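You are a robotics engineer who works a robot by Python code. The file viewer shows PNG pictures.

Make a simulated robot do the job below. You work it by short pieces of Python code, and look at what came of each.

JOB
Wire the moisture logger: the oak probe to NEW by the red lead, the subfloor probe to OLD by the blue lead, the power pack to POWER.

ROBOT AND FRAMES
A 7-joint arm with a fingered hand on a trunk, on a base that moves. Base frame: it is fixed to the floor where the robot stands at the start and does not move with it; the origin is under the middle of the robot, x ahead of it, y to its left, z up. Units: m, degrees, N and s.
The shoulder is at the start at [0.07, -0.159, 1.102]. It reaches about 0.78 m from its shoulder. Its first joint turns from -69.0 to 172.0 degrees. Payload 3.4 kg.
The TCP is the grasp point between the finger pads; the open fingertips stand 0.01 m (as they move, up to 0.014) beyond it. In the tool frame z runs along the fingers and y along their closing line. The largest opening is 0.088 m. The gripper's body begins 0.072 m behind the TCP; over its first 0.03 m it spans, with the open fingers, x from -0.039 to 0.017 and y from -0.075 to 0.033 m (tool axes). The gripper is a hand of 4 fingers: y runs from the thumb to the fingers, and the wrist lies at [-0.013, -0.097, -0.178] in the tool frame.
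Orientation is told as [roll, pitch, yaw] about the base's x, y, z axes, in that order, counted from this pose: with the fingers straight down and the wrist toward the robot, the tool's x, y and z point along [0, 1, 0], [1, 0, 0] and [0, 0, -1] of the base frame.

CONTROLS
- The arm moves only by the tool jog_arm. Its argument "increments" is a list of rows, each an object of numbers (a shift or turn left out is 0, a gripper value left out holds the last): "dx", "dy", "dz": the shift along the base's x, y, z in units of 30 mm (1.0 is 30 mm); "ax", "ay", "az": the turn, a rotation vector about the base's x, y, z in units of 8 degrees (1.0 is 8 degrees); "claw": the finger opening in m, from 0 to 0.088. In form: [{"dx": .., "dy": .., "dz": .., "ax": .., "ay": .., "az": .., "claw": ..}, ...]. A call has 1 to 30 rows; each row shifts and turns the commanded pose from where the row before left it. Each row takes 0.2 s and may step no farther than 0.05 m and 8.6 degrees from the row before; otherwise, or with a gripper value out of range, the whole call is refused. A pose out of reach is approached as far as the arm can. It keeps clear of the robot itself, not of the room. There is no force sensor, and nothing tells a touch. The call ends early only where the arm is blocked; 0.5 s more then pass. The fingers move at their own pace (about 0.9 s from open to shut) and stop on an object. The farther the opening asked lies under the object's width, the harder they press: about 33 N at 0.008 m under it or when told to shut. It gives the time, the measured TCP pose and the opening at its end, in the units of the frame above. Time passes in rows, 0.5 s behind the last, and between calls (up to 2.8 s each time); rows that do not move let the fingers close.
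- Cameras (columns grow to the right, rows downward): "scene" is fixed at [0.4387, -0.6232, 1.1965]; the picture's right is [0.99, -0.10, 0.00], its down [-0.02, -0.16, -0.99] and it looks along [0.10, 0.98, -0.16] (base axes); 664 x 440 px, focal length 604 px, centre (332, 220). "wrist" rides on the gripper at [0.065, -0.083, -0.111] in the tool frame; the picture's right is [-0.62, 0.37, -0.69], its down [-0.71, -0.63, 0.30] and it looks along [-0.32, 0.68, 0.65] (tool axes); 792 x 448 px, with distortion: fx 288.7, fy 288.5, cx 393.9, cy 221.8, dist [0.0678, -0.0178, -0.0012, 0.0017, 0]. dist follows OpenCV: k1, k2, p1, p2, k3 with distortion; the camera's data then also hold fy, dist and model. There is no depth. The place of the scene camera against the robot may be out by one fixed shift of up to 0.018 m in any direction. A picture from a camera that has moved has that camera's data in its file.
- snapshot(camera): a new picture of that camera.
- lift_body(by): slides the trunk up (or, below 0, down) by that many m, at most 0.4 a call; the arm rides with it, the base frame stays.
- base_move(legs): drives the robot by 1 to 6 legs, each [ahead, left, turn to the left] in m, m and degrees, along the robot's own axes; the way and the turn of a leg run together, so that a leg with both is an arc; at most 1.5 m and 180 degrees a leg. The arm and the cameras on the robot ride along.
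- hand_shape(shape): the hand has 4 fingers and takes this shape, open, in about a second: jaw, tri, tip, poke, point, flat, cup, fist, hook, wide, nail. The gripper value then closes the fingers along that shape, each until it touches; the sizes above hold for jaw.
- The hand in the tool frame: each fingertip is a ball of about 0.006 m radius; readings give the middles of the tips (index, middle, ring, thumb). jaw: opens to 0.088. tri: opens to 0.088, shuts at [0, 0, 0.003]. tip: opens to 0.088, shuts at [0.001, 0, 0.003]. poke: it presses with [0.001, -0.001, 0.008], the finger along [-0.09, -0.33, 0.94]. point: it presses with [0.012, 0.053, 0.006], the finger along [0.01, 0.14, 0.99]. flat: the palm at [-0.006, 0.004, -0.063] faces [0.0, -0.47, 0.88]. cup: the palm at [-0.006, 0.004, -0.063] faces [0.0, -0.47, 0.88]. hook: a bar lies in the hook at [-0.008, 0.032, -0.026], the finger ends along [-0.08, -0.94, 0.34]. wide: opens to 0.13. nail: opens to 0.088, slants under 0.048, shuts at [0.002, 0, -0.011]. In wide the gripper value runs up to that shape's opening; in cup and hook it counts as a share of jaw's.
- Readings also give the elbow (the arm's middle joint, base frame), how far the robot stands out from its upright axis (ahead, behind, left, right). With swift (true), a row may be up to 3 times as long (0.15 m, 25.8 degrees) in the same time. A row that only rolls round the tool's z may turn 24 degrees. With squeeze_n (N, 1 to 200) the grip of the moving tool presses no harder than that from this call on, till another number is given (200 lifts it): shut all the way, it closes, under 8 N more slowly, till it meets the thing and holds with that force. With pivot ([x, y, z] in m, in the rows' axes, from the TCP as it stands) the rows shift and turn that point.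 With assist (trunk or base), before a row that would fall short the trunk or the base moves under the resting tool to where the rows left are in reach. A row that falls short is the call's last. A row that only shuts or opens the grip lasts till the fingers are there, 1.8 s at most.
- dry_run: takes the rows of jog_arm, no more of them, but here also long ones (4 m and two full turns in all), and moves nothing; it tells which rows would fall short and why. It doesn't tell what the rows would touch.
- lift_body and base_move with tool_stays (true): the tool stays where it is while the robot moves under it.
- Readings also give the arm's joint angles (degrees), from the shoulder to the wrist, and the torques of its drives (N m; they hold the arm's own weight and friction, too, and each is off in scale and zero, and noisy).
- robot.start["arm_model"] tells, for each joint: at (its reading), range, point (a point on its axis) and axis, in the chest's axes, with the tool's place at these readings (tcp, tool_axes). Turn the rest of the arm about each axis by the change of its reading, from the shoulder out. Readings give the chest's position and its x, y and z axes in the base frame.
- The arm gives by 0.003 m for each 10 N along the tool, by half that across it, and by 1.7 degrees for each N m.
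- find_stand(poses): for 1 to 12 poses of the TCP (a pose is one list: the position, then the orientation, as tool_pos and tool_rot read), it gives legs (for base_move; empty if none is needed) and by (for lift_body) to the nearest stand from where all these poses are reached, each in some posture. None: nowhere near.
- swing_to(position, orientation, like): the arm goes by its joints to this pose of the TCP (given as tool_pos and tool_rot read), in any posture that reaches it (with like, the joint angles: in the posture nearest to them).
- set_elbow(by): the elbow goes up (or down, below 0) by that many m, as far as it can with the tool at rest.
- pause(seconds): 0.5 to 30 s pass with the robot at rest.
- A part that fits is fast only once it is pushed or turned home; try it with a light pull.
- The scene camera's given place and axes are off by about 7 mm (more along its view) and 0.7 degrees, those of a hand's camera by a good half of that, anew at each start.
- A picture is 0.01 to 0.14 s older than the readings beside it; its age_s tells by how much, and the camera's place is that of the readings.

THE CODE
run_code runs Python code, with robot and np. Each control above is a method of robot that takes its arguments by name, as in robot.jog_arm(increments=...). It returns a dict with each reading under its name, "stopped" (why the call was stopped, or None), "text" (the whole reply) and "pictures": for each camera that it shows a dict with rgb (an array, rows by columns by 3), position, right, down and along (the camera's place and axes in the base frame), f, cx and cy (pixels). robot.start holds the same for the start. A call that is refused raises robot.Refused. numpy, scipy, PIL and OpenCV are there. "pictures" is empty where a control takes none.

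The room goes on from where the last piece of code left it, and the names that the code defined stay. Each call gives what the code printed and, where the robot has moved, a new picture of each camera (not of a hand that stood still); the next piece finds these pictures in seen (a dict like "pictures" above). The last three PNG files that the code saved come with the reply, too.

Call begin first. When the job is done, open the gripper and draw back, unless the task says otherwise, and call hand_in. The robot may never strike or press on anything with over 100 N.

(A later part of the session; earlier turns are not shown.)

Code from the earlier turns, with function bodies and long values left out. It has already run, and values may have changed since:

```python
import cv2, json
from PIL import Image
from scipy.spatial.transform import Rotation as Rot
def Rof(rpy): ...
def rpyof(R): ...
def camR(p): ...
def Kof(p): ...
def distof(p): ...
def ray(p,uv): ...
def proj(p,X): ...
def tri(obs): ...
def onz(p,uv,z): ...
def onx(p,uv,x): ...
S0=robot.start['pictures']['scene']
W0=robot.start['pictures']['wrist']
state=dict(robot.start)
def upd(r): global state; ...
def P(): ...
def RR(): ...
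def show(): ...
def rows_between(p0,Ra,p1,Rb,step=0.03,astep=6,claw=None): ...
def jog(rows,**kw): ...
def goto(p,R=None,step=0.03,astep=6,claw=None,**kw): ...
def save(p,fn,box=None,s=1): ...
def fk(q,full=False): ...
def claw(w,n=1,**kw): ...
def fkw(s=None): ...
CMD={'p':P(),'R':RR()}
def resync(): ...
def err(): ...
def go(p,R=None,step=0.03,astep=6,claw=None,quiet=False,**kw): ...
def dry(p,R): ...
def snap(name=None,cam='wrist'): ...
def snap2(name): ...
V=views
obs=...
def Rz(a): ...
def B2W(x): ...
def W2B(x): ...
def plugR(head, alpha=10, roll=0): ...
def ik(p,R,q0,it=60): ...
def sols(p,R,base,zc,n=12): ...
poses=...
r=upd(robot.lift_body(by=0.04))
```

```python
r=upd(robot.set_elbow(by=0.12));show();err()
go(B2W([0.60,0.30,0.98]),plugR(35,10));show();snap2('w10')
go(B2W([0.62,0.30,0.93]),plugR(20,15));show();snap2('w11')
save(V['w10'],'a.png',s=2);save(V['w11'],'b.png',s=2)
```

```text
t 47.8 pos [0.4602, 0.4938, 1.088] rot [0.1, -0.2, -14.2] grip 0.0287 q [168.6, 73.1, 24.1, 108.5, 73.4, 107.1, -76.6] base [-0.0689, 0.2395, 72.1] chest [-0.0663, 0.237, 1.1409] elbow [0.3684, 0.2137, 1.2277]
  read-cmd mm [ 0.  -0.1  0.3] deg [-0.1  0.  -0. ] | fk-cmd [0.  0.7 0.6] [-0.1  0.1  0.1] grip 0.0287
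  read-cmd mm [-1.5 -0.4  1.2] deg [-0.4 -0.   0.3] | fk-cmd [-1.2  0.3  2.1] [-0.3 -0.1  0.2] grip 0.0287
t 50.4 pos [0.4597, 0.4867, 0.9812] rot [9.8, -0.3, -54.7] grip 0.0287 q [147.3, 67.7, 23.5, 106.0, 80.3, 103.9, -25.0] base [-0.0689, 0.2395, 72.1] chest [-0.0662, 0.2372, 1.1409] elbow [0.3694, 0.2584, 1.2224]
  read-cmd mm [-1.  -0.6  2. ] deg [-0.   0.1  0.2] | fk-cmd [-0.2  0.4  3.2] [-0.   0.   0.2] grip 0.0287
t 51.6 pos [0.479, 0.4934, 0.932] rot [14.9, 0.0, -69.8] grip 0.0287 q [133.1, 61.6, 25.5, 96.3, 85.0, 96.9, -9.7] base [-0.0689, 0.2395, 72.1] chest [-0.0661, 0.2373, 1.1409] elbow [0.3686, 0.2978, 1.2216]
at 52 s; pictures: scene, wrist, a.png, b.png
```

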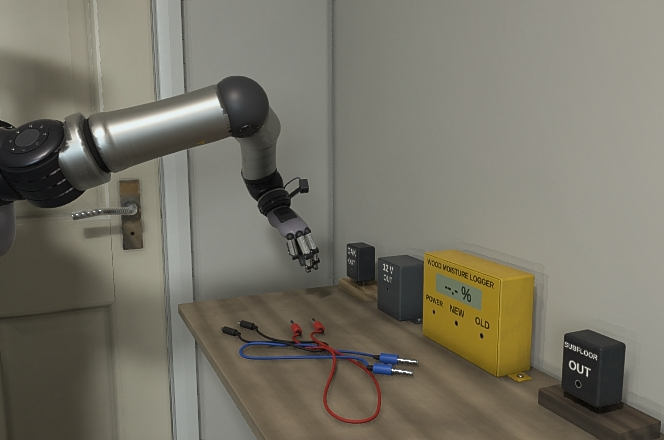

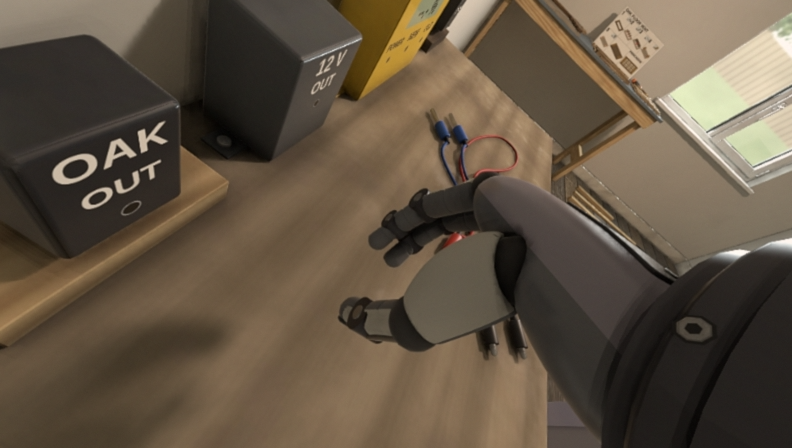

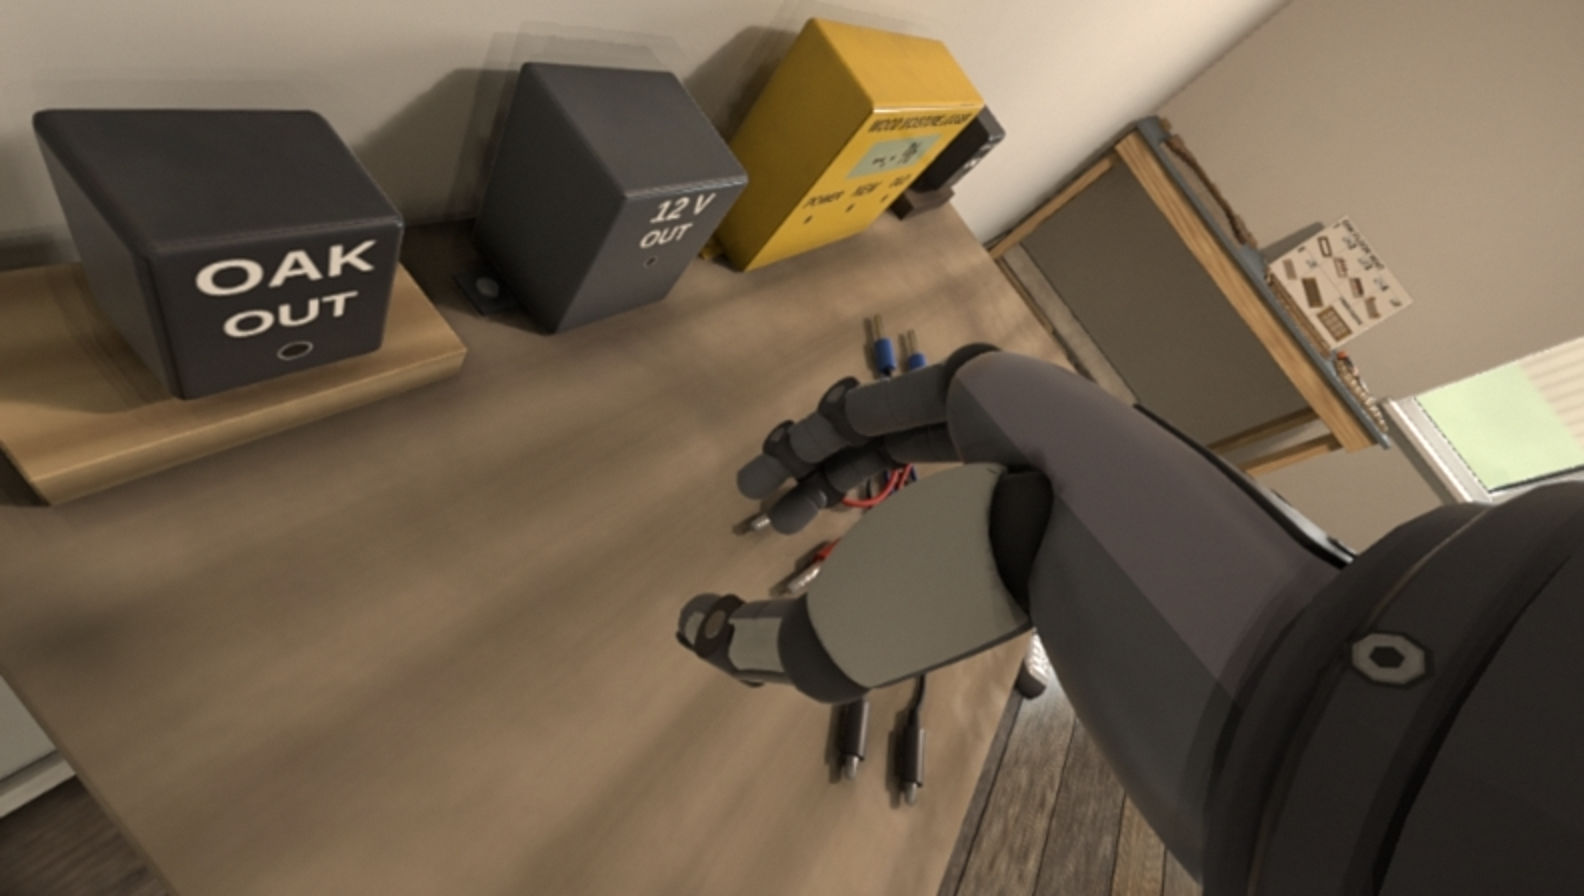

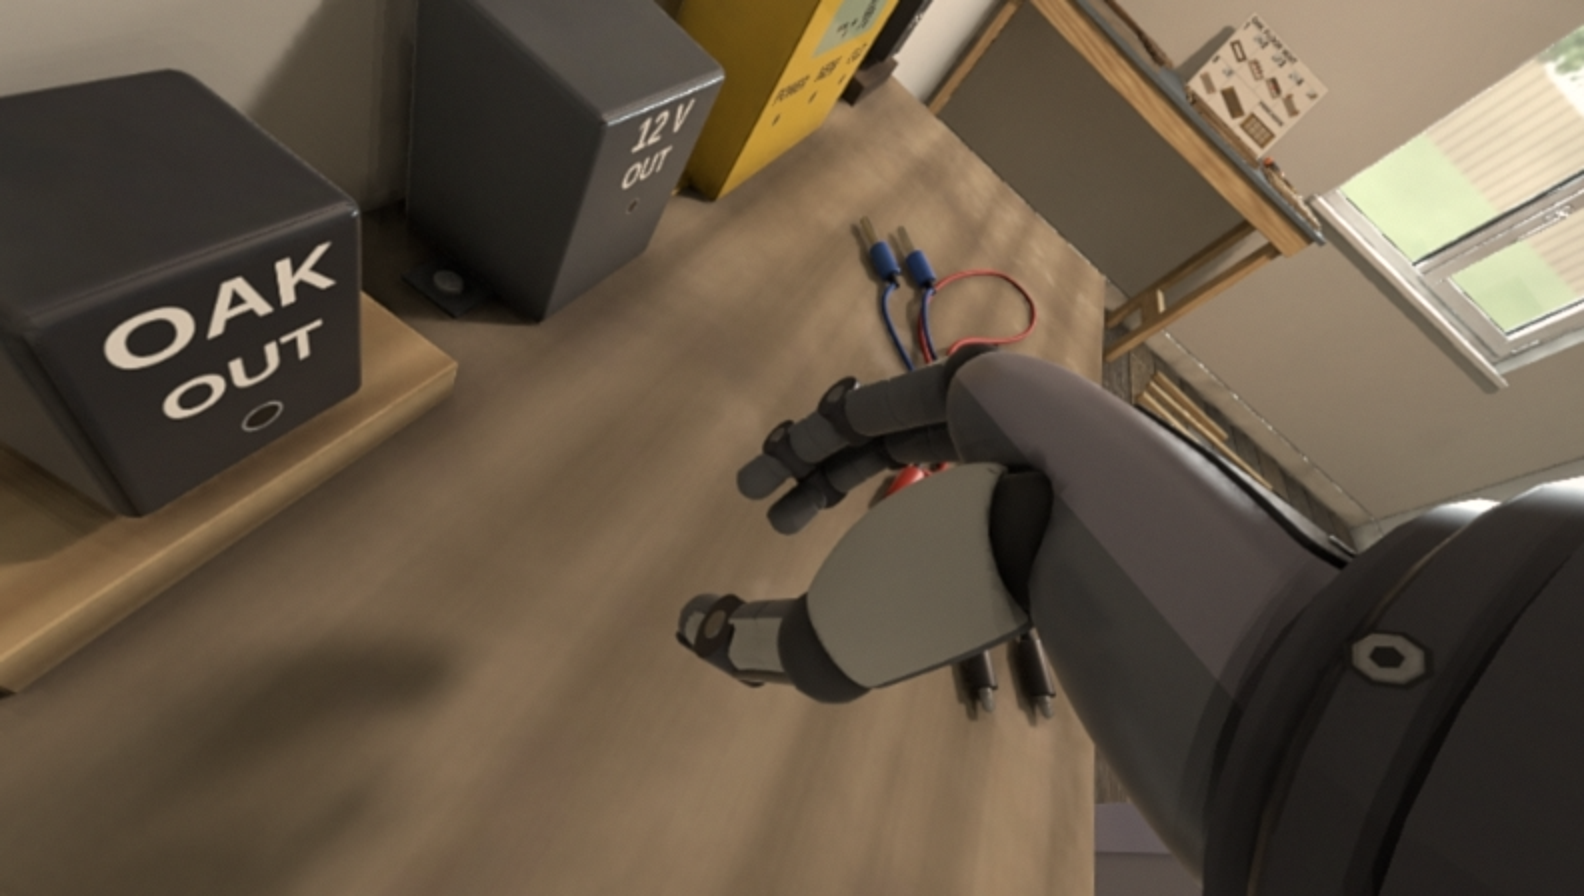

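```python
def ok(p,R):
    r=robot.dry_run(increments=rows_between(CMD['p'],CMD['R'],p,R,0.04,8)[:30] if len(rows_between(CMD['p'],CMD['R'],p,R,0.04,8))<=30 else rows_between(CMD['p'],CMD['R'],p,R,0.1,15))
    g=r['text'].startswith('every row is in reach')
    if not g: print(r['text'].split('fingertips')[0])
    return g
def gok(p,R=None,**kw):
    if R is None: R=CMD['R']
    if not ok(p,R): raise RuntimeError('out of reach')
    return go(p,R,**kw)
for n,p,R in [('w12',[0.60,0.17,0.93],plugR(20,15)),('w13',[0.60,0.02,0.93],plugR(20,15)),('w14',[0.59,-0.07,0.93],plugR(45,15))]:
    gok(B2W(p),R);show();snap2(n)
save(V['w12'],'a.png',s=2);save(V['w13'],'b.png',s=2);save(V['w14'],'c.png',s=2)
```

```text
read-cmd mm [0.4 2.5 1.2] deg [0.1 0.  0.2] | fk-cmd [0.2 0.9 2.2] [ 0.  -0.   0.3] grip 0.0287
t 53.8 pos [0.5061, 0.3675, 0.9312] rot [15.0, 0.1, -69.8] grip 0.0287 q [120.4, 101.6, 55.3, 112.6, 53.3, 115.2, -26.4] base [-0.0689, 0.2395, 72.1] chest [-0.0664, 0.236, 1.1461] elbow [0.3608, 0.1488, 1.1145]
  read-cmd mm [1.2 4.3 0.6] deg [0.1 0.  0.2] | fk-cmd [0.7 4.6 3.1] [ 0.1 -0.1  0.2] grip 0.0287
t 56.2 pos [0.5582, 0.2283, 0.9306] rot [15.0, 0.1, -69.8] grip 0.0287 q [113.8, 125.1, 70.5, 111.0, 39.0, 106.8, -53.1] base [-0.0689, 0.2395, 72.1] chest [-0.0676, 0.2362, 1.1466] elbow [0.2986, 0.0645, 1.0804]
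  read-cmd mm [ 0.6 -0.2  2.3] deg [ 0.   0.3 -0.2] | fk-cmd [ 0.1 -0.1  2.9] [ 0.1  0.1 -0.1] grip 0.0287
t 57.8 pos [0.579, 0.1358, 0.9323] rot [14.8, 0.2, -45.2] grip 0.0287 q [106.2, 143.6, 80.7, 108.9, 42.0, 77.6, -89.4] base [-0.0689, 0.2395, 72.1] chest [-0.0678, 0.2358, 1.1466] elbow [0.2238, 0.0059, 1.0841]
at 58 s; pictures: scene, wrist, a.png, b.png, c.png
```

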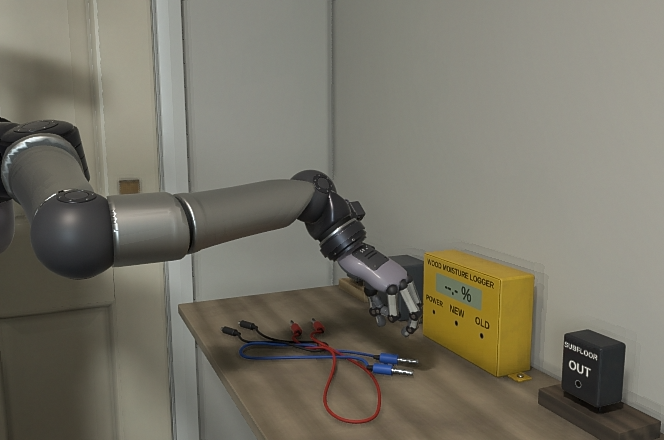

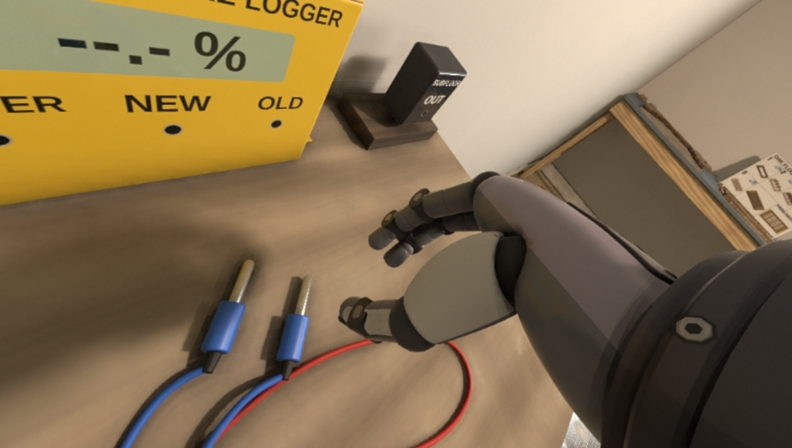

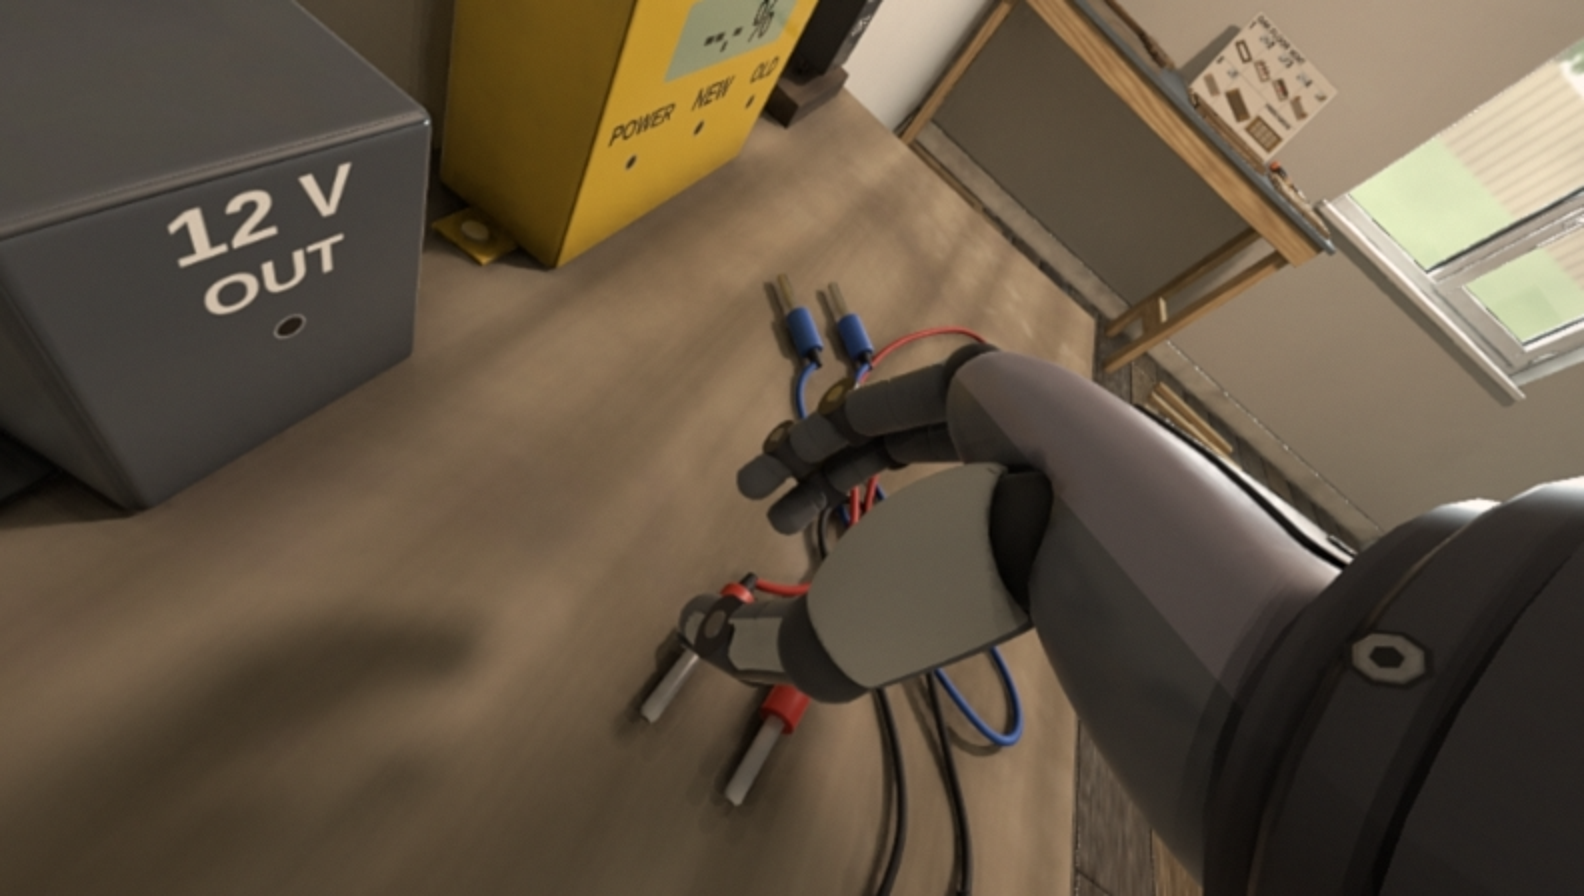

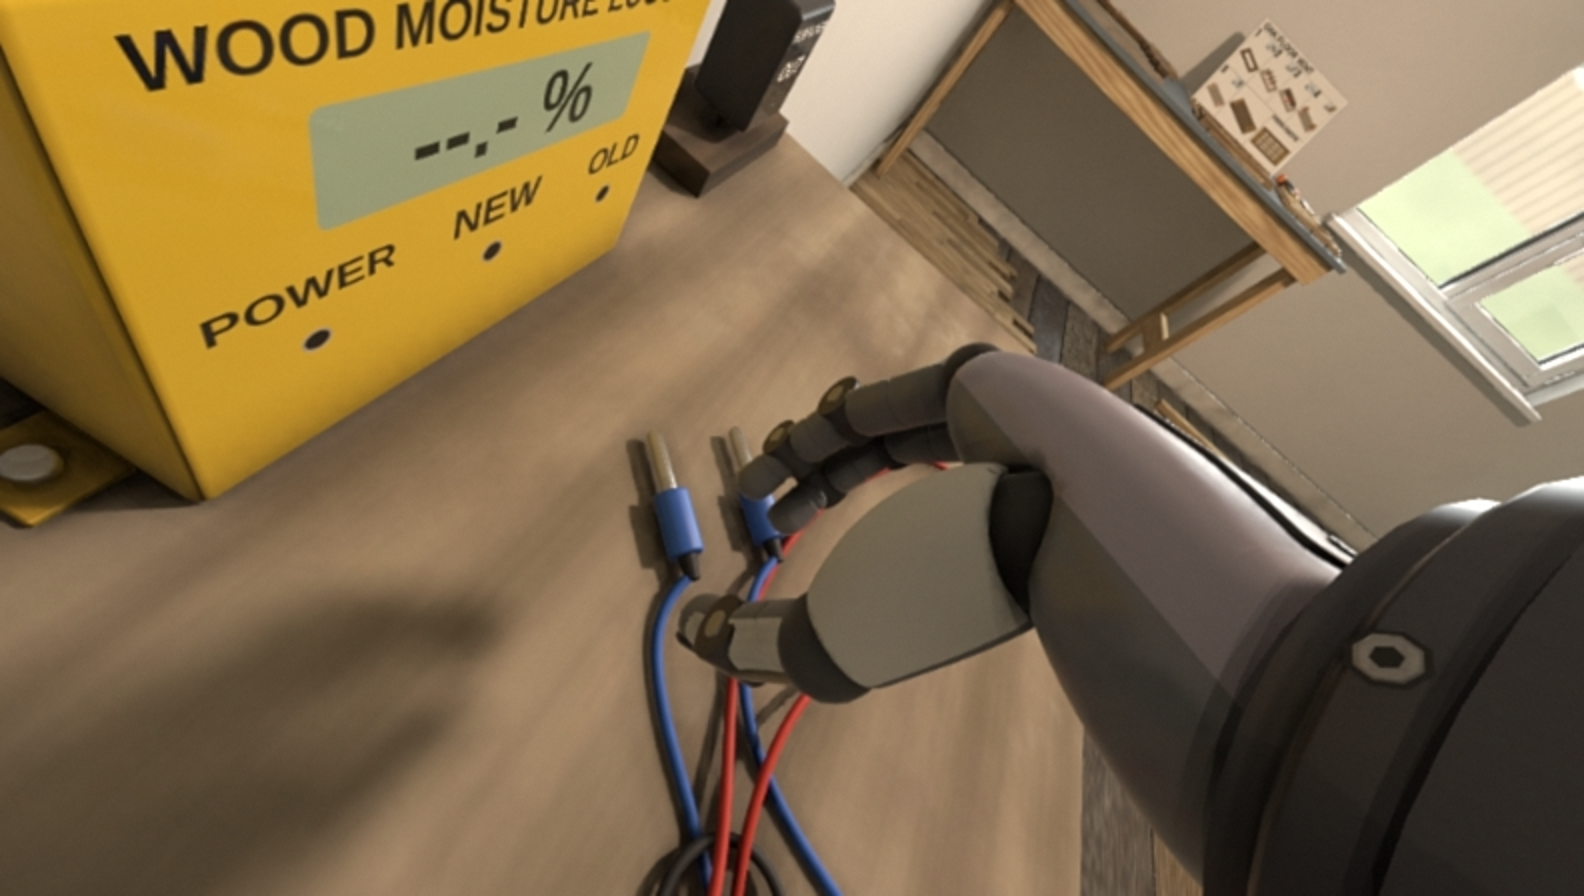

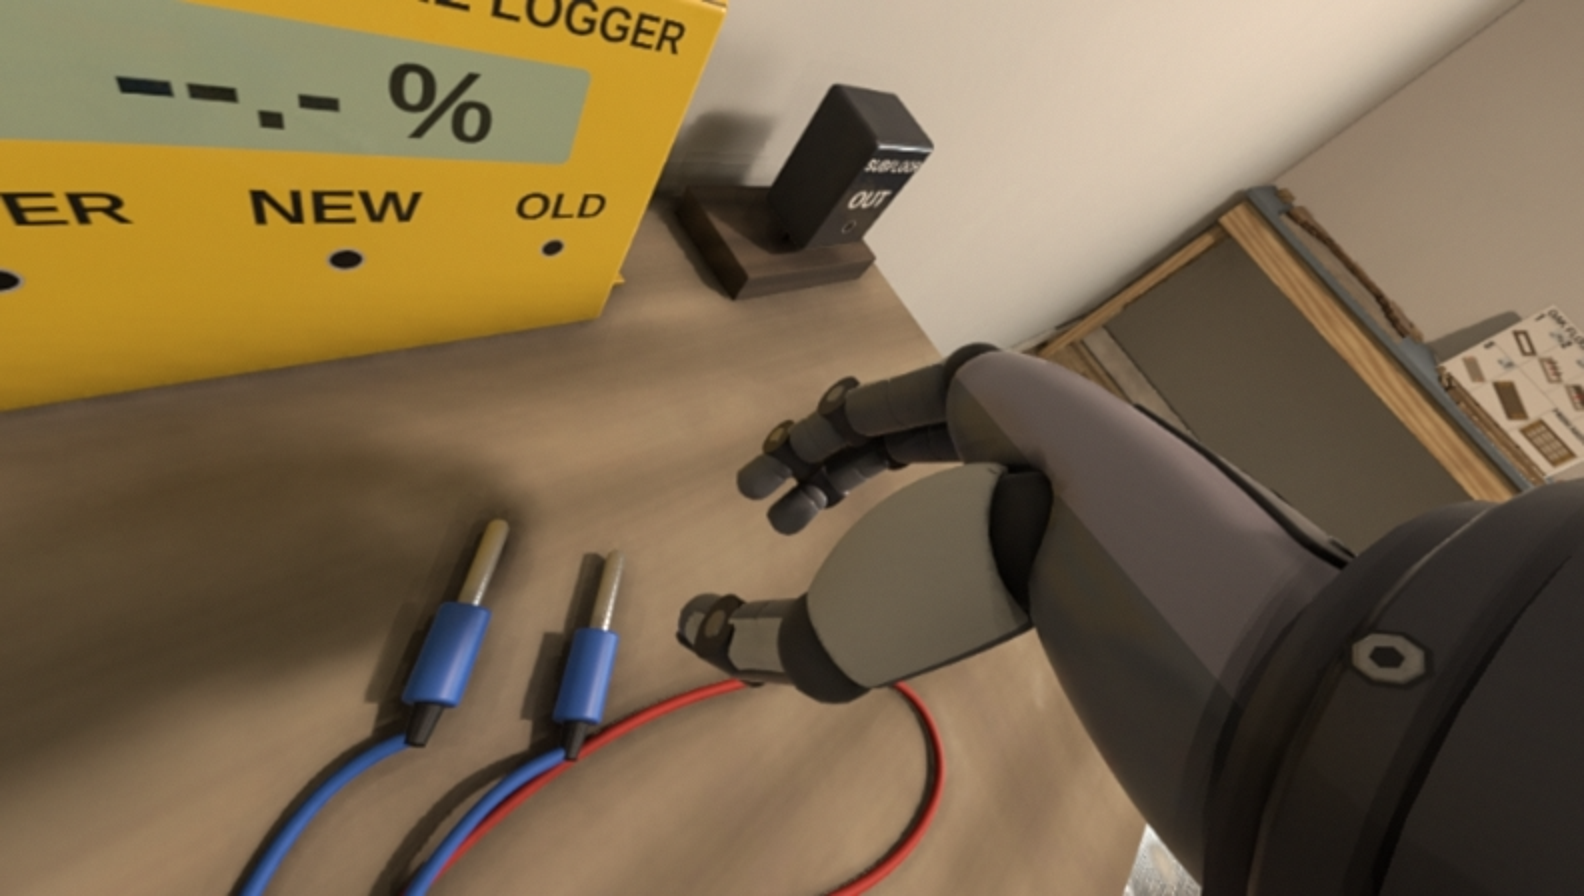

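```python
from scipy.optimize import least_squares
def add(k,**kw):
    obs.setdefault(k,{})
    for n,uv in kw.items(): obs[k][n]=(uv[0]/2,uv[1]/2)
del obs['LBL']
add('OAK',w10=(294,350),w11=(262,415),w9=(482,375))
add('V12',w10=(650,262),w11=(632,206),w12=(289,326),w9=(381*0+718,444),w7=(382,17))
add('POWER',w10=(808,218),w11=(776,120),w12=(630,162),w13=(316,340),w7=(598,225))
add('NEW',w10=(850,208),w11=(812,98),w12=(699,128),w13=(492,251),w14=(345,259),w7=(663,288))
add('OLD',w10=(884,198),w11=(842,79),w12=(750,102),w13=(602,193),w14=(552,247),w7=(721,344))
add('SUB',w14=(848,228))
add('LBR',w14=(598,318),w13=(614,247),w12=(738,157))
add('LBL',w13=(205,500),w12=(555,267),w11=(712,199),w10=(745,269),w4=(601,187));obs['LBL']['S']=(423,335)
add('oakblkR',w10=(466,350),w11=(456,364),w3=(785,203))
add('benchFL',w2=(281,9));obs['benchFL']['S']=(178.5,305)
del obs['V12']['w9']
CAMP=np.array([0.065,-0.0853,-0.111])
wn=[n for n in V if V[n]['cam']=='wrist']
CAMR=Rot.from_matrix([V[n]['tool_R'].T@camR(V[n]) for n in wn]).mean().as_matrix()
CAMP=np.mean([V[n]['tool_R'].T@(V[n]['position']-V[n]['tool_pos']) for n in wn],0);print(CAMP,CAMR.T.ravel())
def toolest(v):
    pf,Rf=fkw(v['state']);U,_,Vt=np.linalg.svd(camR(v));Rc=U@Vt@CAMR.T;pc=v['position']-Rc@CAMP
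    U,_,Vt=np.linalg.svd(Rf);Rf=U@Vt
    return (v['tool_pos']+pf+pc)/3,Rot.from_matrix([v['tool_R'],Rf,Rc]).mean().as_matrix()
for n in wn:
    v=V[n];p,R=toolest(v);pf,Rf=fkw(v['state']);Rc=camR(v)@CAMR.T;pc=v['position']-Rc@CAMP
    print(n,np.round((v['tool_pos']-p)*1e3,1),np.round((pf-p)*1e3,1),np.round((pc-p)*1e3,1))
KW=Kof(W0);DW=distof(W0);KS=Kof(S0)
def pj(c,Rc,X,wrist):
    Y=(np.atleast_2d(X)-c)@Rc;x=Y[:,0]/Y[:,2];y=Y[:,1]/Y[:,2]
    if wrist:
        r2=x*x+y*y;k=1+DW[0]*r2+DW[1]*r2*r2
        x,y=x*k+2*DW[2]*x*y+DW[3]*(r2+2*x*x),y*k+DW[2]*(r2+2*y*y)+2*DW[3]*x*y
        return np.c_[KW[0,0]*x+KW[0,2],KW[1,1]*y+KW[1,2]]
    return np.c_[KS[0,0]*x+KS[0,2],KS[1,1]*y+KS[1,2]]
def rv(x): return Rot.from_rotvec(x).as_matrix()
U,_,Vt=np.linalg.svd(camR(S0));SR0=U@Vt;SP0=np.array(S0['position'])
names=list(obs);vs=sorted({n for o in obs.values() for n in o if n!='S'})
TE={n:toolest(V[n]) for n in wn}
X0=np.array([tri([((S0 if n=='S' else V[n]),np.array(uv)) for n,uv in obs[k].items() if n!='S' or len(obs[k])<3])[0] for k in names])
def unpack(x):
    he=x[:6];sc=x[6:12];pv=x[12:12+6*len(vs)].reshape(-1,6);X=x[12+6*len(vs):].reshape(-1,3)
    cams={'S':(SP0+sc[:3],rv(sc[3:])@SR0)}
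    for i,n in enumerate(vs):
        p,R=TE[n];R=rv(pv[i,3:])@R;p=p+pv[i,:3]
        cams[n]=(p+R@(CAMP+he[:3]),R@rv(he[3:])@CAMR)
    return he,sc,pv,X,cams
def res(x):
    he,sc,pv,X,cams=unpack(x);r=[he[:3]/.004,he[3:]/.008,sc[:3]/.015,sc[3:]/.012,(pv[:,:3]/.001).ravel(),(pv[:,3:]/.002).ravel()]
    for k,Xk in zip(names,X):
        s=0.4 if k in('OAK','V12','POWER','NEW','OLD','SUB') else 1.2
        for n,uv in obs[k].items(): r.append((pj(*cams[n],Xk,n!='S')[0]-uv)/s)
    return np.concatenate(r)
sol=least_squares(res,np.r_[np.zeros(12+6*len(vs)),X0.ravel()],loss='soft_l1',x_scale=1e-3)
he,sc,pv,X,cams=unpack(sol.x);print('he',he[:3]*1e3,np.degrees(he[3:]),'sc',sc[:3]*1e3,np.degrees(sc[3:]))
for n,a in zip(vs,pv): print(n,np.round(a[:3]*1e3,1),np.round(np.degrees(a[3:]),2))
for k,Xk in zip(names,X): print(k,W2B(Xk),{n:tuple(np.round(pj(*cams[n],Xk,n!='S')[0]-uv,1).tolist()) for n,uv in obs[k].items()})
```

```text
[ 0.0645 -0.0844 -0.1106] [-0.62    0.3688 -0.6925 -0.7149 -0.6292  0.3049 -0.3233  0.6841  0.6538]
w0 [ 0.8 -1.  -0.2] [-0.1  1.3 -0.2] [-0.7 -0.3  0.4]
w1 [ 0.1 -0.3 -0. ] [ 0.6  0.5 -0.2] [-0.8 -0.2  0.3]
w2 [0.9 0.1 1. ] [-0.   0.4 -0.4] [-0.8 -0.5 -0.5]
w3 [ 0.8 -0.4 -0.9] [-0.3  0.2  0.5] [-0.5  0.2  0.4]
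w4 [-0.  -1.4 -0.6] [0.3 1.4 0.9] [-0.3  0.  -0.3]
w5 [ 0.5 -0.9  0.8] [ 0.1  0.9 -0.1] [-0.6  0.  -0.7]
w6 [ 0.7 -0.7  0.2] [-0.1  0.7 -0.1] [-0.5 -0.  -0.1]
w7 [ 0.1  0.6 -0.1] [-0.8  0.   0.8] [ 0.6 -0.6 -0.7]
w8 [ 0.1 -0.4 -1. ] [0.1 0.2 1.1] [-0.2  0.2 -0.1]
w9 [-0.1 -0.7 -0.4] [-0.   0.3  0.5] [ 0.1  0.4 -0.1]
w10 [0.3 0.4 0. ] [0.5 1.1 0.9] [-0.8 -1.4 -0.9]
w11 [-0.2  0.1 -0.6] [0.6 1.  0.6] [-0.4 -1.1  0. ]
w12 [ 0.5  1.3 -0.4] [ 0.2 -0.2  0.6] [-0.7 -1.1 -0.2]
w13 [ 0.3  0.6 -0.8] [-0.3  0.9  1.8] [ 0.  -1.5 -1. ]
w14 [0.6 0.5 0.1] [0.1 0.6 0.7] [-0.7 -1.1 -0.9]
he [-1.6952  1.4436 -1.4433] [-0.3146 -0.0791  0.1815] sc [-11.7461  -3.6081  -7.9839] [0.5012 0.2449 0.6129]
w0 [-0.3  0.4 -0. ] [0.02 0.01 0.05]
w1 [ 0.3 -0.2  0.9] [ 0.04 -0.02 -0.05]
w10 [ 0.3 -0.3 -0.1] [ 0.05  0.02 -0.1 ]
w11 [-0.2  0.3 -0.2] [-0.    0.01  0.03]
w12 [-0.3 -0.1 -0.4] [-0.01  0.    0.02]
w13 [ 0.5 -0.2  0.2] [ 0.   -0.01 -0.04]
w14 [ 0.1 -0.2 -0.4] [-0.02  0.    0.02]
w2 [-0.1 -0.1  0.2] [ 0.04  0.01 -0.03]
w3 [ 0.8  0.  -0.5] [-0.04 -0.04  0.02]
w4 [-0.2  0.   0.6] [ 0.03 -0.01 -0.01]
w5 [-0.1  0.5  0.3] [ 0.05  0.03 -0.02]
w7 [-0.3 -0.1 -0.3] [-0.11  0.01  0.09]
w9 [-0.2  0.2 -0.1] [0.   0.01 0.01]
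POWER [0.7219 0.0286 0.8986] {'w1': (0.3, -0.5), 'w2': (-0.2, -0.0), 'w4': (0.5, -0.0), 'S': (-0.0, 0.0), 'w10': (-0.1, 0.6), 'w11': (-0.1, -0.1), 'w12': (0.2, 0.2), 'w13': (-0.0, -0.1), 'w7': (-0.1, 0.0)}
NEW [ 0.7204 -0.0315  0.8986] {'w1': (0.0, 0.3), 'w4': (-0.1, -0.2), 'w5': (-0.1, -0.1), 'S': (0.1, -0.1), 'w10': (-0.1, -0.1), 'w11': (0.2, -0.2), 'w12': (-0.1, 0.1), 'w13': (-0.1, 0.1), 'w14': (0.1, -0.0), 'w7': (0.3, 0.1)}
OLD [ 0.7191 -0.0916  0.8986] {'w0': (-0.1, -0.1), 'w1': (-0.0, -0.1), 'w3': (0.1, 0.1), 'w5': (0.2, 0.2), 'S': (-0.0, 0.1), 'w10': (0.2, 0.0), 'w11': (-0.1, 0.2), 'w12': (-0.0, -0.2), 'w13': (0.1, 0.1), 'w14': (-0.1, 0.1), 'w7': (0.1, -0.5)}
V12 [0.7254 0.1782 0.8985] {'w1': (-0.1, 0.2), 'w2': (0.2, 0.2), 'w3': (-0.1, -0.2), 'S': (-0.0, -0.1), 'w10': (-0.0, -0.3), 'w11': (0.0, -0.0), 'w12': (0.0, -0.0), 'w7': (-0.3, 0.2)}
OAK [0.7291 0.3279 0.8982] {'w2': (0.1, -0.2), 'w3': (-0.1, 0.1), 'S': (-0.0, 0.1), 'w10': (0.0, -0.1), 'w11': (0.0, 0.0), 'w9': (-0.0, 0.0)}
SUB [ 0.7145 -0.2663  0.8983] {'w0': (0.0, 0.1), 'S': (-0.1, 0.0), 'w14': (-0.0, -0.1)}
screw [ 0.7473 -0.1397  0.8527] {'w0': (-0.0, -0.6), 'w5': (-0.1, 0.5), 'S': (0.0, 0.0)}
LBR [ 0.7196 -0.1252  0.8513] {'w0': (-0.3, 0.5), 'w5': (-2.3, 0.5), 'w3': (-0.1, -1.1), 'w1': (-2.5, 1.0), 'S': (-0.4, 0.2), 'w14': (0.3, -1.0), 'w13': (0.3, -0.9), 'w12': (-0.3, -1.3)}
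B2tip [ 0.6472 -0.0435  0.8541] {'w0': (-0.1, 0.1), 'w4': (0.4, 0.4), 'w5': (-0.4, -0.6), 'w1': (0.9, 0.2), 'S': (0.3, 0.8)}
B1tip [ 0.6195 -0.0732  0.8554] {'w0': (-0.2, 0.2), 'w4': (0.1, -0.4), 'w5': (-0.4, 0.0), 'w1': (0.6, 1.2), 'S': (0.3, -0.1)}
B2front [ 0.6233 -0.0257  0.8584] {'w4': (-0.3, 0.3), 'w5': (0.2, -0.6), 'w0': (0.1, 0.4)}
B1front [ 0.5961 -0.0549  0.8588] {'w4': (-0.7, 0.9), 'w5': (0.6, -0.4), 'w0': (-0.2, -0.3)}
B2back [ 0.6049 -0.0071  0.8562] {'w4': (-0.0, -0.0), 'w5': (0.0, -0.2), 'w0': (0.0, 0.3)}
B1back [ 0.5773 -0.0364  0.8568] {'w4': (-0.5, 0.1), 'w5': (-0.0, -0.1), 'w0': (0.6, -0.3)}
R1tip [0.5485 0.2043 0.8557] {'w1': (0.0, -0.1), 'w2': (0.0, -0.3), 'w3': (-0.0, 0.2)}
R2tip [0.5864 0.1981 0.8561] {'w1': (0.2, -0.5), 'w2': (0.3, 0.2), 'w3': (-0.4, 0.3)}
K1tip [0.432  0.2253 0.8523] {'w1': (-0.7, -0.6), 'w2': (-1.2, 0.1), 'w3': (1.0, 0.4)}
K2tip [0.468  0.2449 0.8501] {'w1': (0.4, -0.1), 'w2': (-0.1, -0.2), 'w3': (-0.3, 0.1)}
LBL [0.7242 0.0609 0.8517] {'w13': (0.0, -0.8), 'w12': (-0.3, -0.2), 'w11': (1.2, 0.4), 'w10': (-1.5, 1.0), 'w4': (-0.9, 0.1), 'S': (0.2, -0.9)}
oakblkR [0.7303 0.2631 0.8578] {'w10': (0.5, 0.5), 'w11': (-0.4, 0.2), 'w3': (1.7, 0.1)}
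benchFL [0.3978 0.419  0.8473] {'w2': (0.1, 0.0), 'S': (-0.3, 0.0)}
at 58 s; pictures: none, as the robot has not moved
```

```python
XS=dict(zip(names,X));H=np.array([XS[k] for k in('OAK','V12','POWER','NEW','OLD','SUB')])
d=np.linalg.svd(H[:,:2]-H[:,:2].mean(0))[2][0];d*=np.sign(d[1]);TH=float(np.degrees(np.arctan2(d[1],d[0]))-90);print(TH)
SOCK={k:XS[k].copy() for k in('OAK','V12','POWER','NEW','OLD','SUB')}
for k in SOCK: print(k,W2B(SOCK[k]))
HEP=CAMP+he[:3];HER=rv(he[3:])@CAMR;SCAM=cams['S']
def wcam(v):
    p,R=toolest(v);return p+R@HEP,R@HER
def camof(v): return v['fit'] if 'fit' in v else (wcam(v) if v['cam']=='wrist' else SCAM)
for n in vs: V[n]['fit']=cams[n]
def PJ(v,X): return pj(*camof(v),X,v['cam']=='wrist')
def RAY(v,uv):
    c,Rc=camof(v);w=v['cam']=='wrist'
    n=cv2.undistortPointsIter(np.array([[uv]],float),KW if w else KS,DW if w else np.zeros(5),None,None,(3,100,1e-9))[0,0]
    d=Rc@np.array([n[0],n[1],1]);return c,d/np.linalg.norm(d)
def ONZ(v,uv,z):
    o,d=RAY(v,uv);return o+d*(z-o[2])/d[2]
def TRI(oo):
    A=np.zeros((3,3));b=np.zeros(3)
    for v,uv in oo:
        o,d=RAY(v,uv);M=np.eye(3)-np.outer(d,d);A+=M;b+=M@o
    X=np.linalg.solve(A,b);return X,[np.round(PJ(v,X)[0]-uv,1) for v,uv in oo]
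class Crop:
    def __init__(s,v,c,half,sc,gain=1):
        hx,hy=(half,half) if np.isscalar(half) else half
        s.v=v;s.sc=sc;s.x0=int(round(c[0]-hx));s.y0=int(round(c[1]-hy))
        im=np.pad(v['rgb'],((300,300),(300,300),(0,0)))[s.y0+300:s.y0+300+2*hy,s.x0+300:s.x0+300+2*hx]
        if gain!=1: im=(255*(im/255.)**(1/gain)).astype(np.uint8)
        s.im=np.ascontiguousarray(np.array(Image.fromarray(im).resize((2*hx*sc,2*hy*sc),Image.BICUBIC)))
    def T(s,uv): return (np.atleast_2d(uv)-[s.x0,s.y0])*s.sc-0.5
    def line(s,X,col=(0,255,0),closed=False):
        cv2.polylines(s.im,[np.round(s.T(PJ(s.v,X))*16).astype(np.int32)],closed,col,1,cv2.LINE_AA,4);return s
    def dot(s,X,col=(255,255,0),r=2):
        for p in s.T(PJ(s.v,X)): cv2.circle(s.im,tuple(int(round(a*16)) for a in p),r*16,col,-1,cv2.LINE_AA,4)
        return s
    def ball(s,C,r,col=(0,255,0)):
        d=C-camof(s.v)[0];d/=np.linalg.norm(d);return s.line(circ(C,d,r),col,True)
def circ(C,n,r,N=40):
    a=np.cross(n,[0.1,0.2,1]);a/=np.linalg.norm(a);b=np.cross(n,a);t=np.linspace(0,2*np.pi,N,endpoint=False)
    return C+r*(np.outer(np.cos(t),a)+np.outer(np.sin(t),b))
def toolof(w):
    c,Rc=camof(w);R=Rc@HER.T;return c-R@HEP,R
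def tips(w):
    p,R=toolof(w);return np.array(w['state']['fingertips'])@R.T+p
row1=[];row2=[]
for n in ('w5','w7','w11','w14'):
    w=V[n];s=V['S'+n];T=tips(w)[[0,1,3]]
    a=Crop(w,PJ(w,T.mean(0))[0],70,3,1.3);b=Crop(s,PJ(s,T.mean(0))[0],21,10,1.3)
    for t in T: a.ball(t,.006);b.ball(t,.006)
    row1.append(a.im);row2.append(b.im)
save(np.vstack([np.hstack(row1),np.hstack(row2)]),'a.png')
```

```text
18.601832907415925
OAK [0.7209 0.3456 0.8982]
V12 [0.7209 0.1958 0.8985]
POWER [0.721  0.0462 0.8986]
NEW [ 0.7209 -0.0139  0.8986]
OLD [ 0.7212 -0.074   0.8986]
SUB [ 0.7208 -0.2488  0.8983]
at 58 s; pictures: a.png
```

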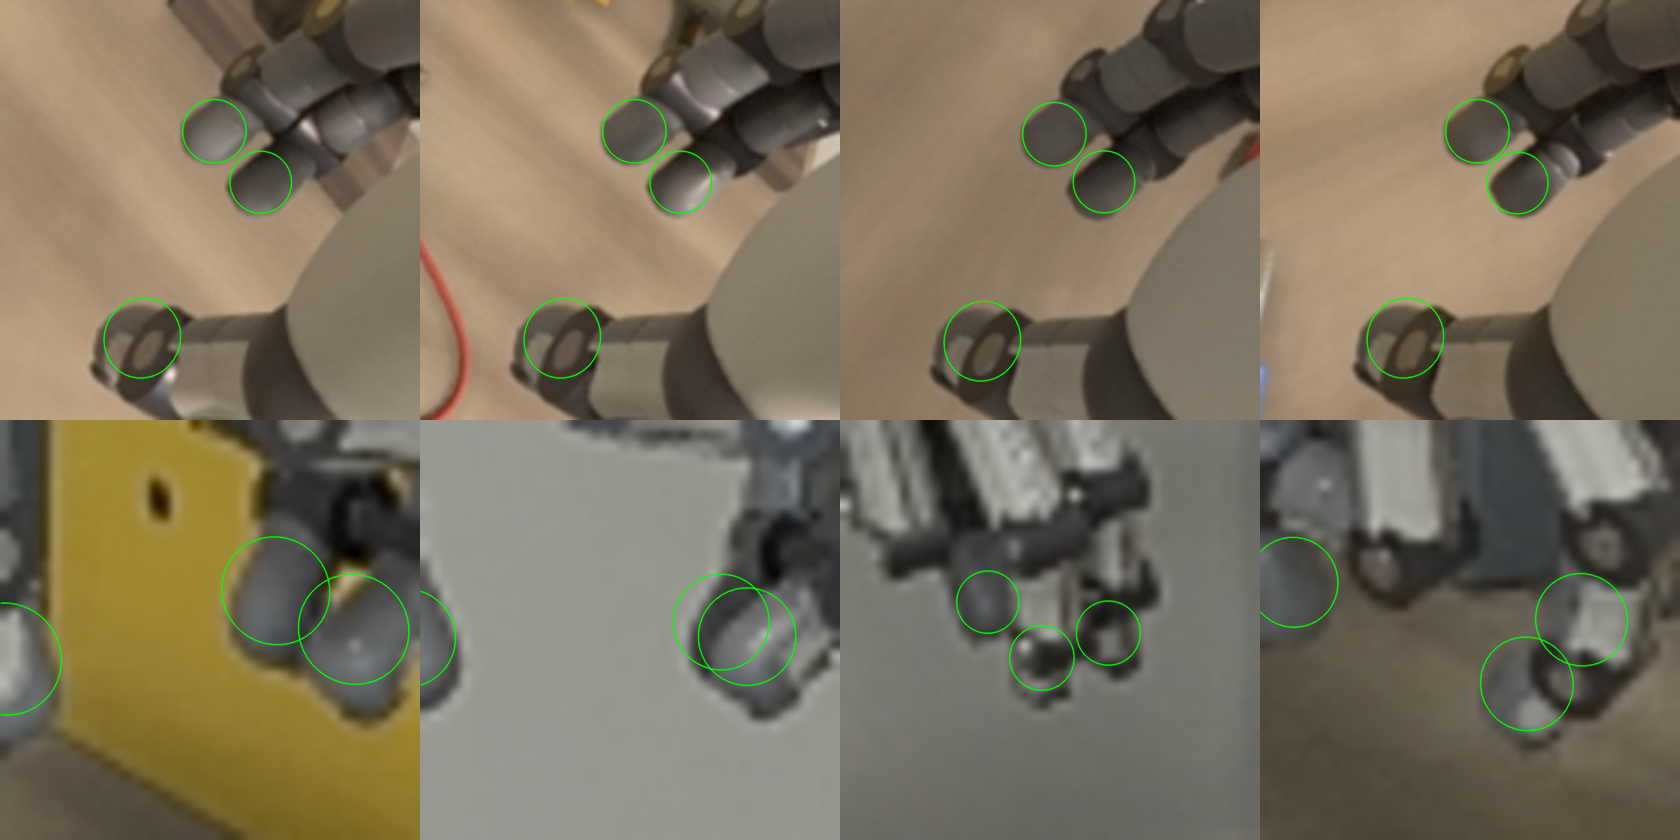

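```python
from scipy.ndimage import map_coordinates,gaussian_filter
def unit(x): x=np.array(x,float);return x/np.linalg.norm(x)
def dirv(h,e=0): h=np.radians(h);e=np.radians(e);return np.array([np.cos(h)*np.cos(e),np.sin(h)*np.cos(e),np.sin(e)])
def sil(c,C,d,r):
    w=c-C;w=w-d*(w@d);D=np.linalg.norm(w);w/=D;n=np.cross(d,w);ca=r/D;sa=np.sqrt(1-ca*ca)
    return r*(ca*w+sa*n),r*(ca*w-sa*n),w,n
def drawplug(cr,F,d,g,col=(0,255,0)):
    c=camof(cr.v)[0]
    for r,s0,s1 in((g['rb'],-g['Lb'],0),(g['rp'],0,g['Lp'])):
        a,b,_,_=sil(c,F,d,r)
        for o in(a,b): cr.line([F+o+d*s for s in np.linspace(s0,s1,5)],col)
        for s in(s0,s1): cr.line(circ(F+d*s,d,r),col,True)
    return cr
GJ=dict(rb=.007,Lb=.028,rp=.003175,Lp=.030)
def sheet(crs,fn,ncol=4):
    ims=[c.im if isinstance(c,Crop) else c for c in crs];h=max(i.shape[0] for i in ims);w=max(i.shape[1] for i in ims)
    ims=[np.pad(i,((0,h-i.shape[0]),(0,w-i.shape[1]),(0,0))) for i in ims]
    ncol=min(ncol,len(ims))
    while len(ims)%ncol: ims.append(np.zeros_like(ims[0]))
    save(np.vstack([np.hstack(ims[i:i+ncol]) for i in range(0,len(ims),ncol)]),fn)
for nm,o in [('tip',[('w14',(499,521)),('w5',(388,177)),('w13',(655,434))]),('front',[('w14',(466,613)),('w5',(286,145)),('w13',(672,497))]),('back',[('w14',(431,700)),('w5',(180,112)),('w13',(686,554))])]:
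    print(nm,TRI([(V[n],np.array(uv)/2) for n,uv in o]))
F=XS['B2front'].copy();F[2]=.8555;d=unit(XS['B2tip']-XS['B2back']);d[2]=0;d=unit(d)
sheet([drawplug(Crop(V[n],PJ(V[n],F)[0],75,4),F,d,GJ) for n in('w14','w5','w13')],'a.png')
```

```text
tip (array([0.6218, 0.1791, 0.8555]), [array([0.2, 0.7]), array([-0.8, -0.1]), array([-0.5, -1. ])])
front (array([0.5943, 0.1906, 0.8554]), [array([ 0. , -0.9]), array([-1.6, -0. ]), array([-0.1, -0.4])])
back (array([0.5718, 0.2005, 0.8552]), [array([-0.4, -0.3]), array([-0.2,  0.1]), array([ 0.2, -0. ])])
at 58 s; pictures: a.png
```

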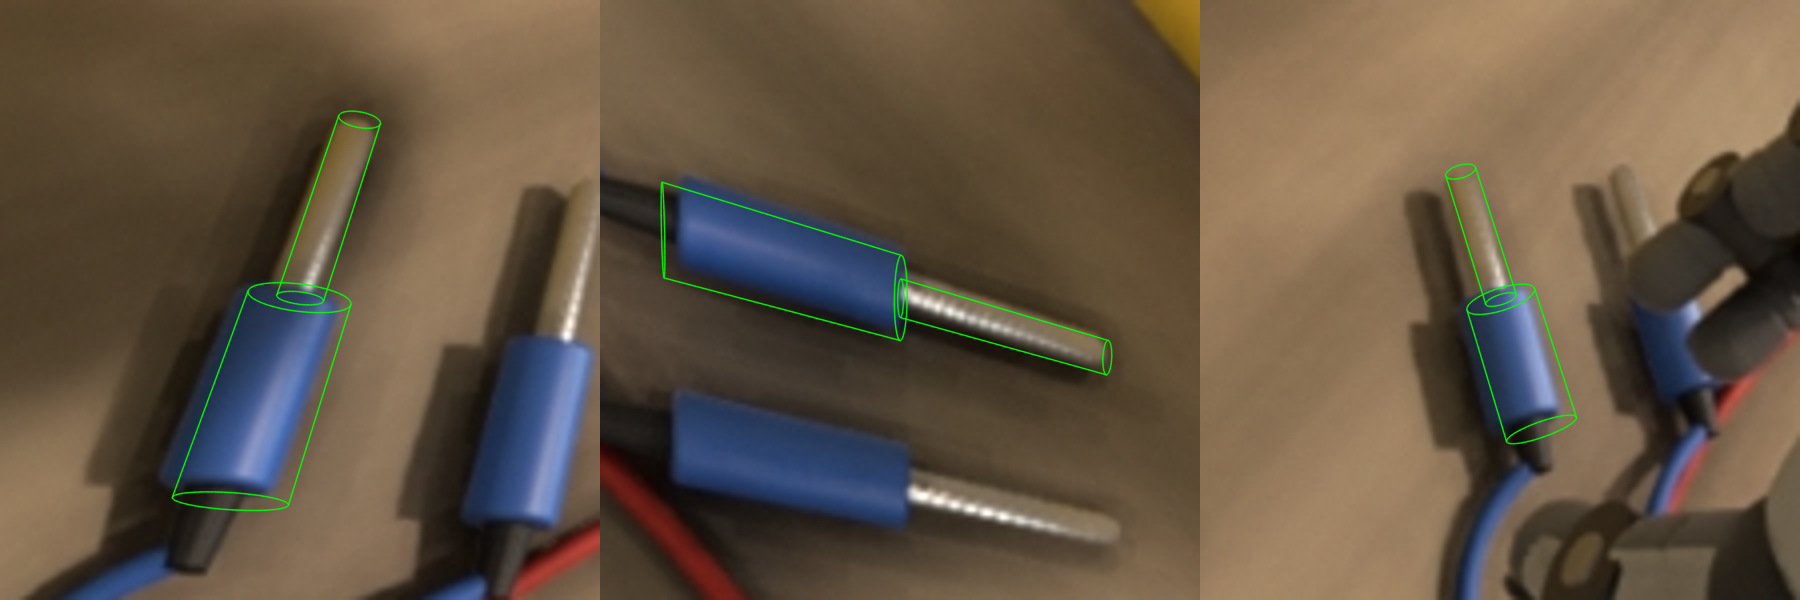

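```python
def edgepts(v,F,d,g,parts='sfbpt',smin=None):
    c=camof(v)[0];pts=[];out=[];kind=[]
    a,b,w,n=sil(c,F,d,g['rb'])
    if 's' in parts:
        for o in(a,b):
            for s in np.linspace(-g['Lb']+.002 if smin is None else smin,-.0015,10): pts.append(F+o+d*s);out.append((d,o));kind.append('b')
    for ch,s,sg in(('f',0,1),('b',-g['Lb'],-1)):
        if ch in parts:
            vis=(c-(F+d*s))@d*sg>0
            for t in np.radians([-62,-52,-42,42,52,62]):
                o=g['rb']*(np.sin(t)*n+np.cos(t)*w*(-1 if vis else 1));pts.append(F+d*s+o);out.append((np.cross(d,o),d*sg));kind.append('b')
    a,b,w,n=sil(c,F,d,g['rp'])
    if 'p' in parts:
        for o in(a,b):
            for s in np.linspace(.003,g['Lp']-.003,10 if g['Lp']>.02 else 4): pts.append(F+o+d*s);out.append((d,o));kind.append('p')
    if 't' in parts:
        vis=(c-(F+d*g['Lp']))@d>0
        for t in np.radians([-25,0,25]):
            o=.75*g['rp']*(np.sin(t)*n+np.cos(t)*w*(-1 if vis else 1));pts.append(F+d*g['Lp']+o);out.append((np.cross(d,o),d));kind.append('p')
    pts=np.array(pts);uv=PJ(v,pts)
    tg=PJ(v,pts+1e-4*np.array([unit(o[0]) for o in out]))-uv;ow=PJ(v,pts+1e-4*np.array([unit(o[1]) for o in out]))-uv
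    nr=np.c_[-tg[:,1],tg[:,0]];nr/=np.linalg.norm(nr,axis=1)[:,None];nr*=np.sign((nr*ow).sum(1))[:,None]
    return uv,nr,kind
def findedges(v,uv,nr,kind,col,rng_=3):
    im=v['rgb'].astype(float);t=np.arange(-rng_-1,rng_+1.01,0.125);res=[];wt=[]
    for p,n,k in zip(uv,nr,kind):
        tg=np.array([n[1],-n[0]]);q=p[None,None]+t[:,None,None]*n+np.array([-1,0,1.])[None,:,None]*tg-0.5
        pr=np.stack([map_coordinates(im[...,c],[q[...,1],q[...,0]],order=1,mode='nearest').mean(1) for c in range(3)],1)
        gr=gaussian_filter(pr,(4,0),order=(1,0))*8
        if k=='b' and col=='red': sc=-(gr[:,0]-1.25*gr[:,1])
        elif k=='b' and col=='blue': sc=-(gr[:,2]-0.75*gr[:,0])
        elif k=='b': sc=gr.mean(1)
        else: sc=np.linalg.norm(gr,axis=1)/1.7
        sc=sc*np.exp(-0.5*(t/(rng_*0.8))**2)**0.5
        i=8+np.argmax(sc[8:-8]);res.append(p+n*t[i]);wt.append(float(np.clip(sc[i]/8,0,1))*(1 if k=='b' else .6)*(0 if i in(8,len(t)-9) or not(2<p[0]<im.shape[1]-2 and 2<p[1]<im.shape[0]-2) else 1))
    return np.array(res),np.array(wt)
def fitplug(vl,F,d,g,col,dims=False,zfix=None,parts='sfbpt',rngs=(4,2.5,1.5,1.5),smin=None):
    h=np.degrees(np.arctan2(d[1],d[0]));e=np.degrees(np.arcsin(d[2]));x=np.r_[F*1e3,h,e,[g[k]*1e3 for k in('rb','Lb','rp','Lp')]];x0=x.copy()
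    def un(x): return x[:3]/1e3,dirv(x[3],x[4]),(dict(zip(('rb','Lb','rp','Lp'),x[5:]/1e3)) if dims else g)
    for rg in rngs:
        E=[]
        for v in vl:
            uv,nr,kind=edgepts(v,*un(x),parts,smin);E.append(findedges(v,uv,nr,kind,col,rg)+(nr,))
        def rs(x):
            r=[(x[5:]-x0[5:])/2,(x[:3]-x0[:3])/10,(x[3:5]-x0[3:5])/10]
            if zfix is not None: r.append([(x[2]-zfix*1e3)/.1,x[4]/.2])
            for v,(q,w,nr) in zip(vl,E): r.append(((edgepts(v,*un(x),parts,smin)[0]-q)*nr).sum(1)*w/.3)
            return np.concatenate(r)
        s=least_squares(rs,x,loss='cauchy');x=s.x
    print('plug F',W2B(x[:3]/1e3),'head(bench)',round(x[3]-TH,1),'elev',round(x[4],1),'dims',x[5:].round(2) if dims else '','med res',np.median(np.abs(s.fun)).round(2))
    return un(x)
g0=dict(rb=.0065,Lb=.026,rp=.003175,Lp=.030)
vl=[V[n] for n in('w14','w5','w13')]
FB2,dB2,g=fitplug(vl,np.array([0.5943,0.1906,0.8554]),unit([.05,-.0214,0]),g0,'blue',dims=True)
crs=[drawplug(Crop(v,PJ(v,FB2)[0],70,3),FB2,dB2,g) for v in vl]
vl=[V[n] for n in('w14','w5','w4')]
FB1,dB1,g=fitplug(vl,FB2+XS['B1tip']-XS['B2tip'],dB2,g0,'blue',dims=True);crs.append(drawplug(Crop(vl[0],PJ(vl[0],FB1)[0],70,3),FB1,dB1,g))
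vl=[V[n] for n in('w3','w7','w8')];PL={}
for k in('R1','R2'):
    bk=ONZ(V['w3'],np.array({'R1':(618,375),'R2':(684,378)}[k])/2,.8555);d=unit(XS[k+'tip']-bk)
    F,d,g=fitplug(vl,XS[k+'tip']-.03*d,d,g0,'red',dims=True);PL[k]=(F,d)
    crs+=[drawplug(Crop(v,PJ(v,F)[0],70,3),F,d,g) for v in vl[:2]]
sheet(crs,'a.png')
```

```text
Traceback (most recent call last):
  File "code22", line 55, in <module>
    FB2,dB2,g=fitplug(vl,np.array([0.5943,0.1906,0.8554]),unit([.05,-.0214,0]),g0,'blue',dims=True)
              ~~~~~~~^^^^^^^^^^^^^^^^^^^^^^^^^^^^^^^^^^^^^^^^^^^^^^^^^^^^^^^^^^^^^^^^^^^^^^^^^^^^^^
  File "code22", line 50, in fitplug
    s=least_squares(rs,x,loss='cauchy');x=s.x
  File "code22", line 48, in rs
    for v,(q,w,nr) in zip(vl,E): r.append(((edgepts(v,*un(x),parts,smin)[0]-q)*nr).sum(1)*w/.3)
                                            ~~~~~~~~~~~~~~~~~~~~~~~~~~~~~~~^~
ValueError: operands could not be broadcast together with shapes (43,2) (55,2)
at 58 s; pictures: none, as the robot has not moved
```

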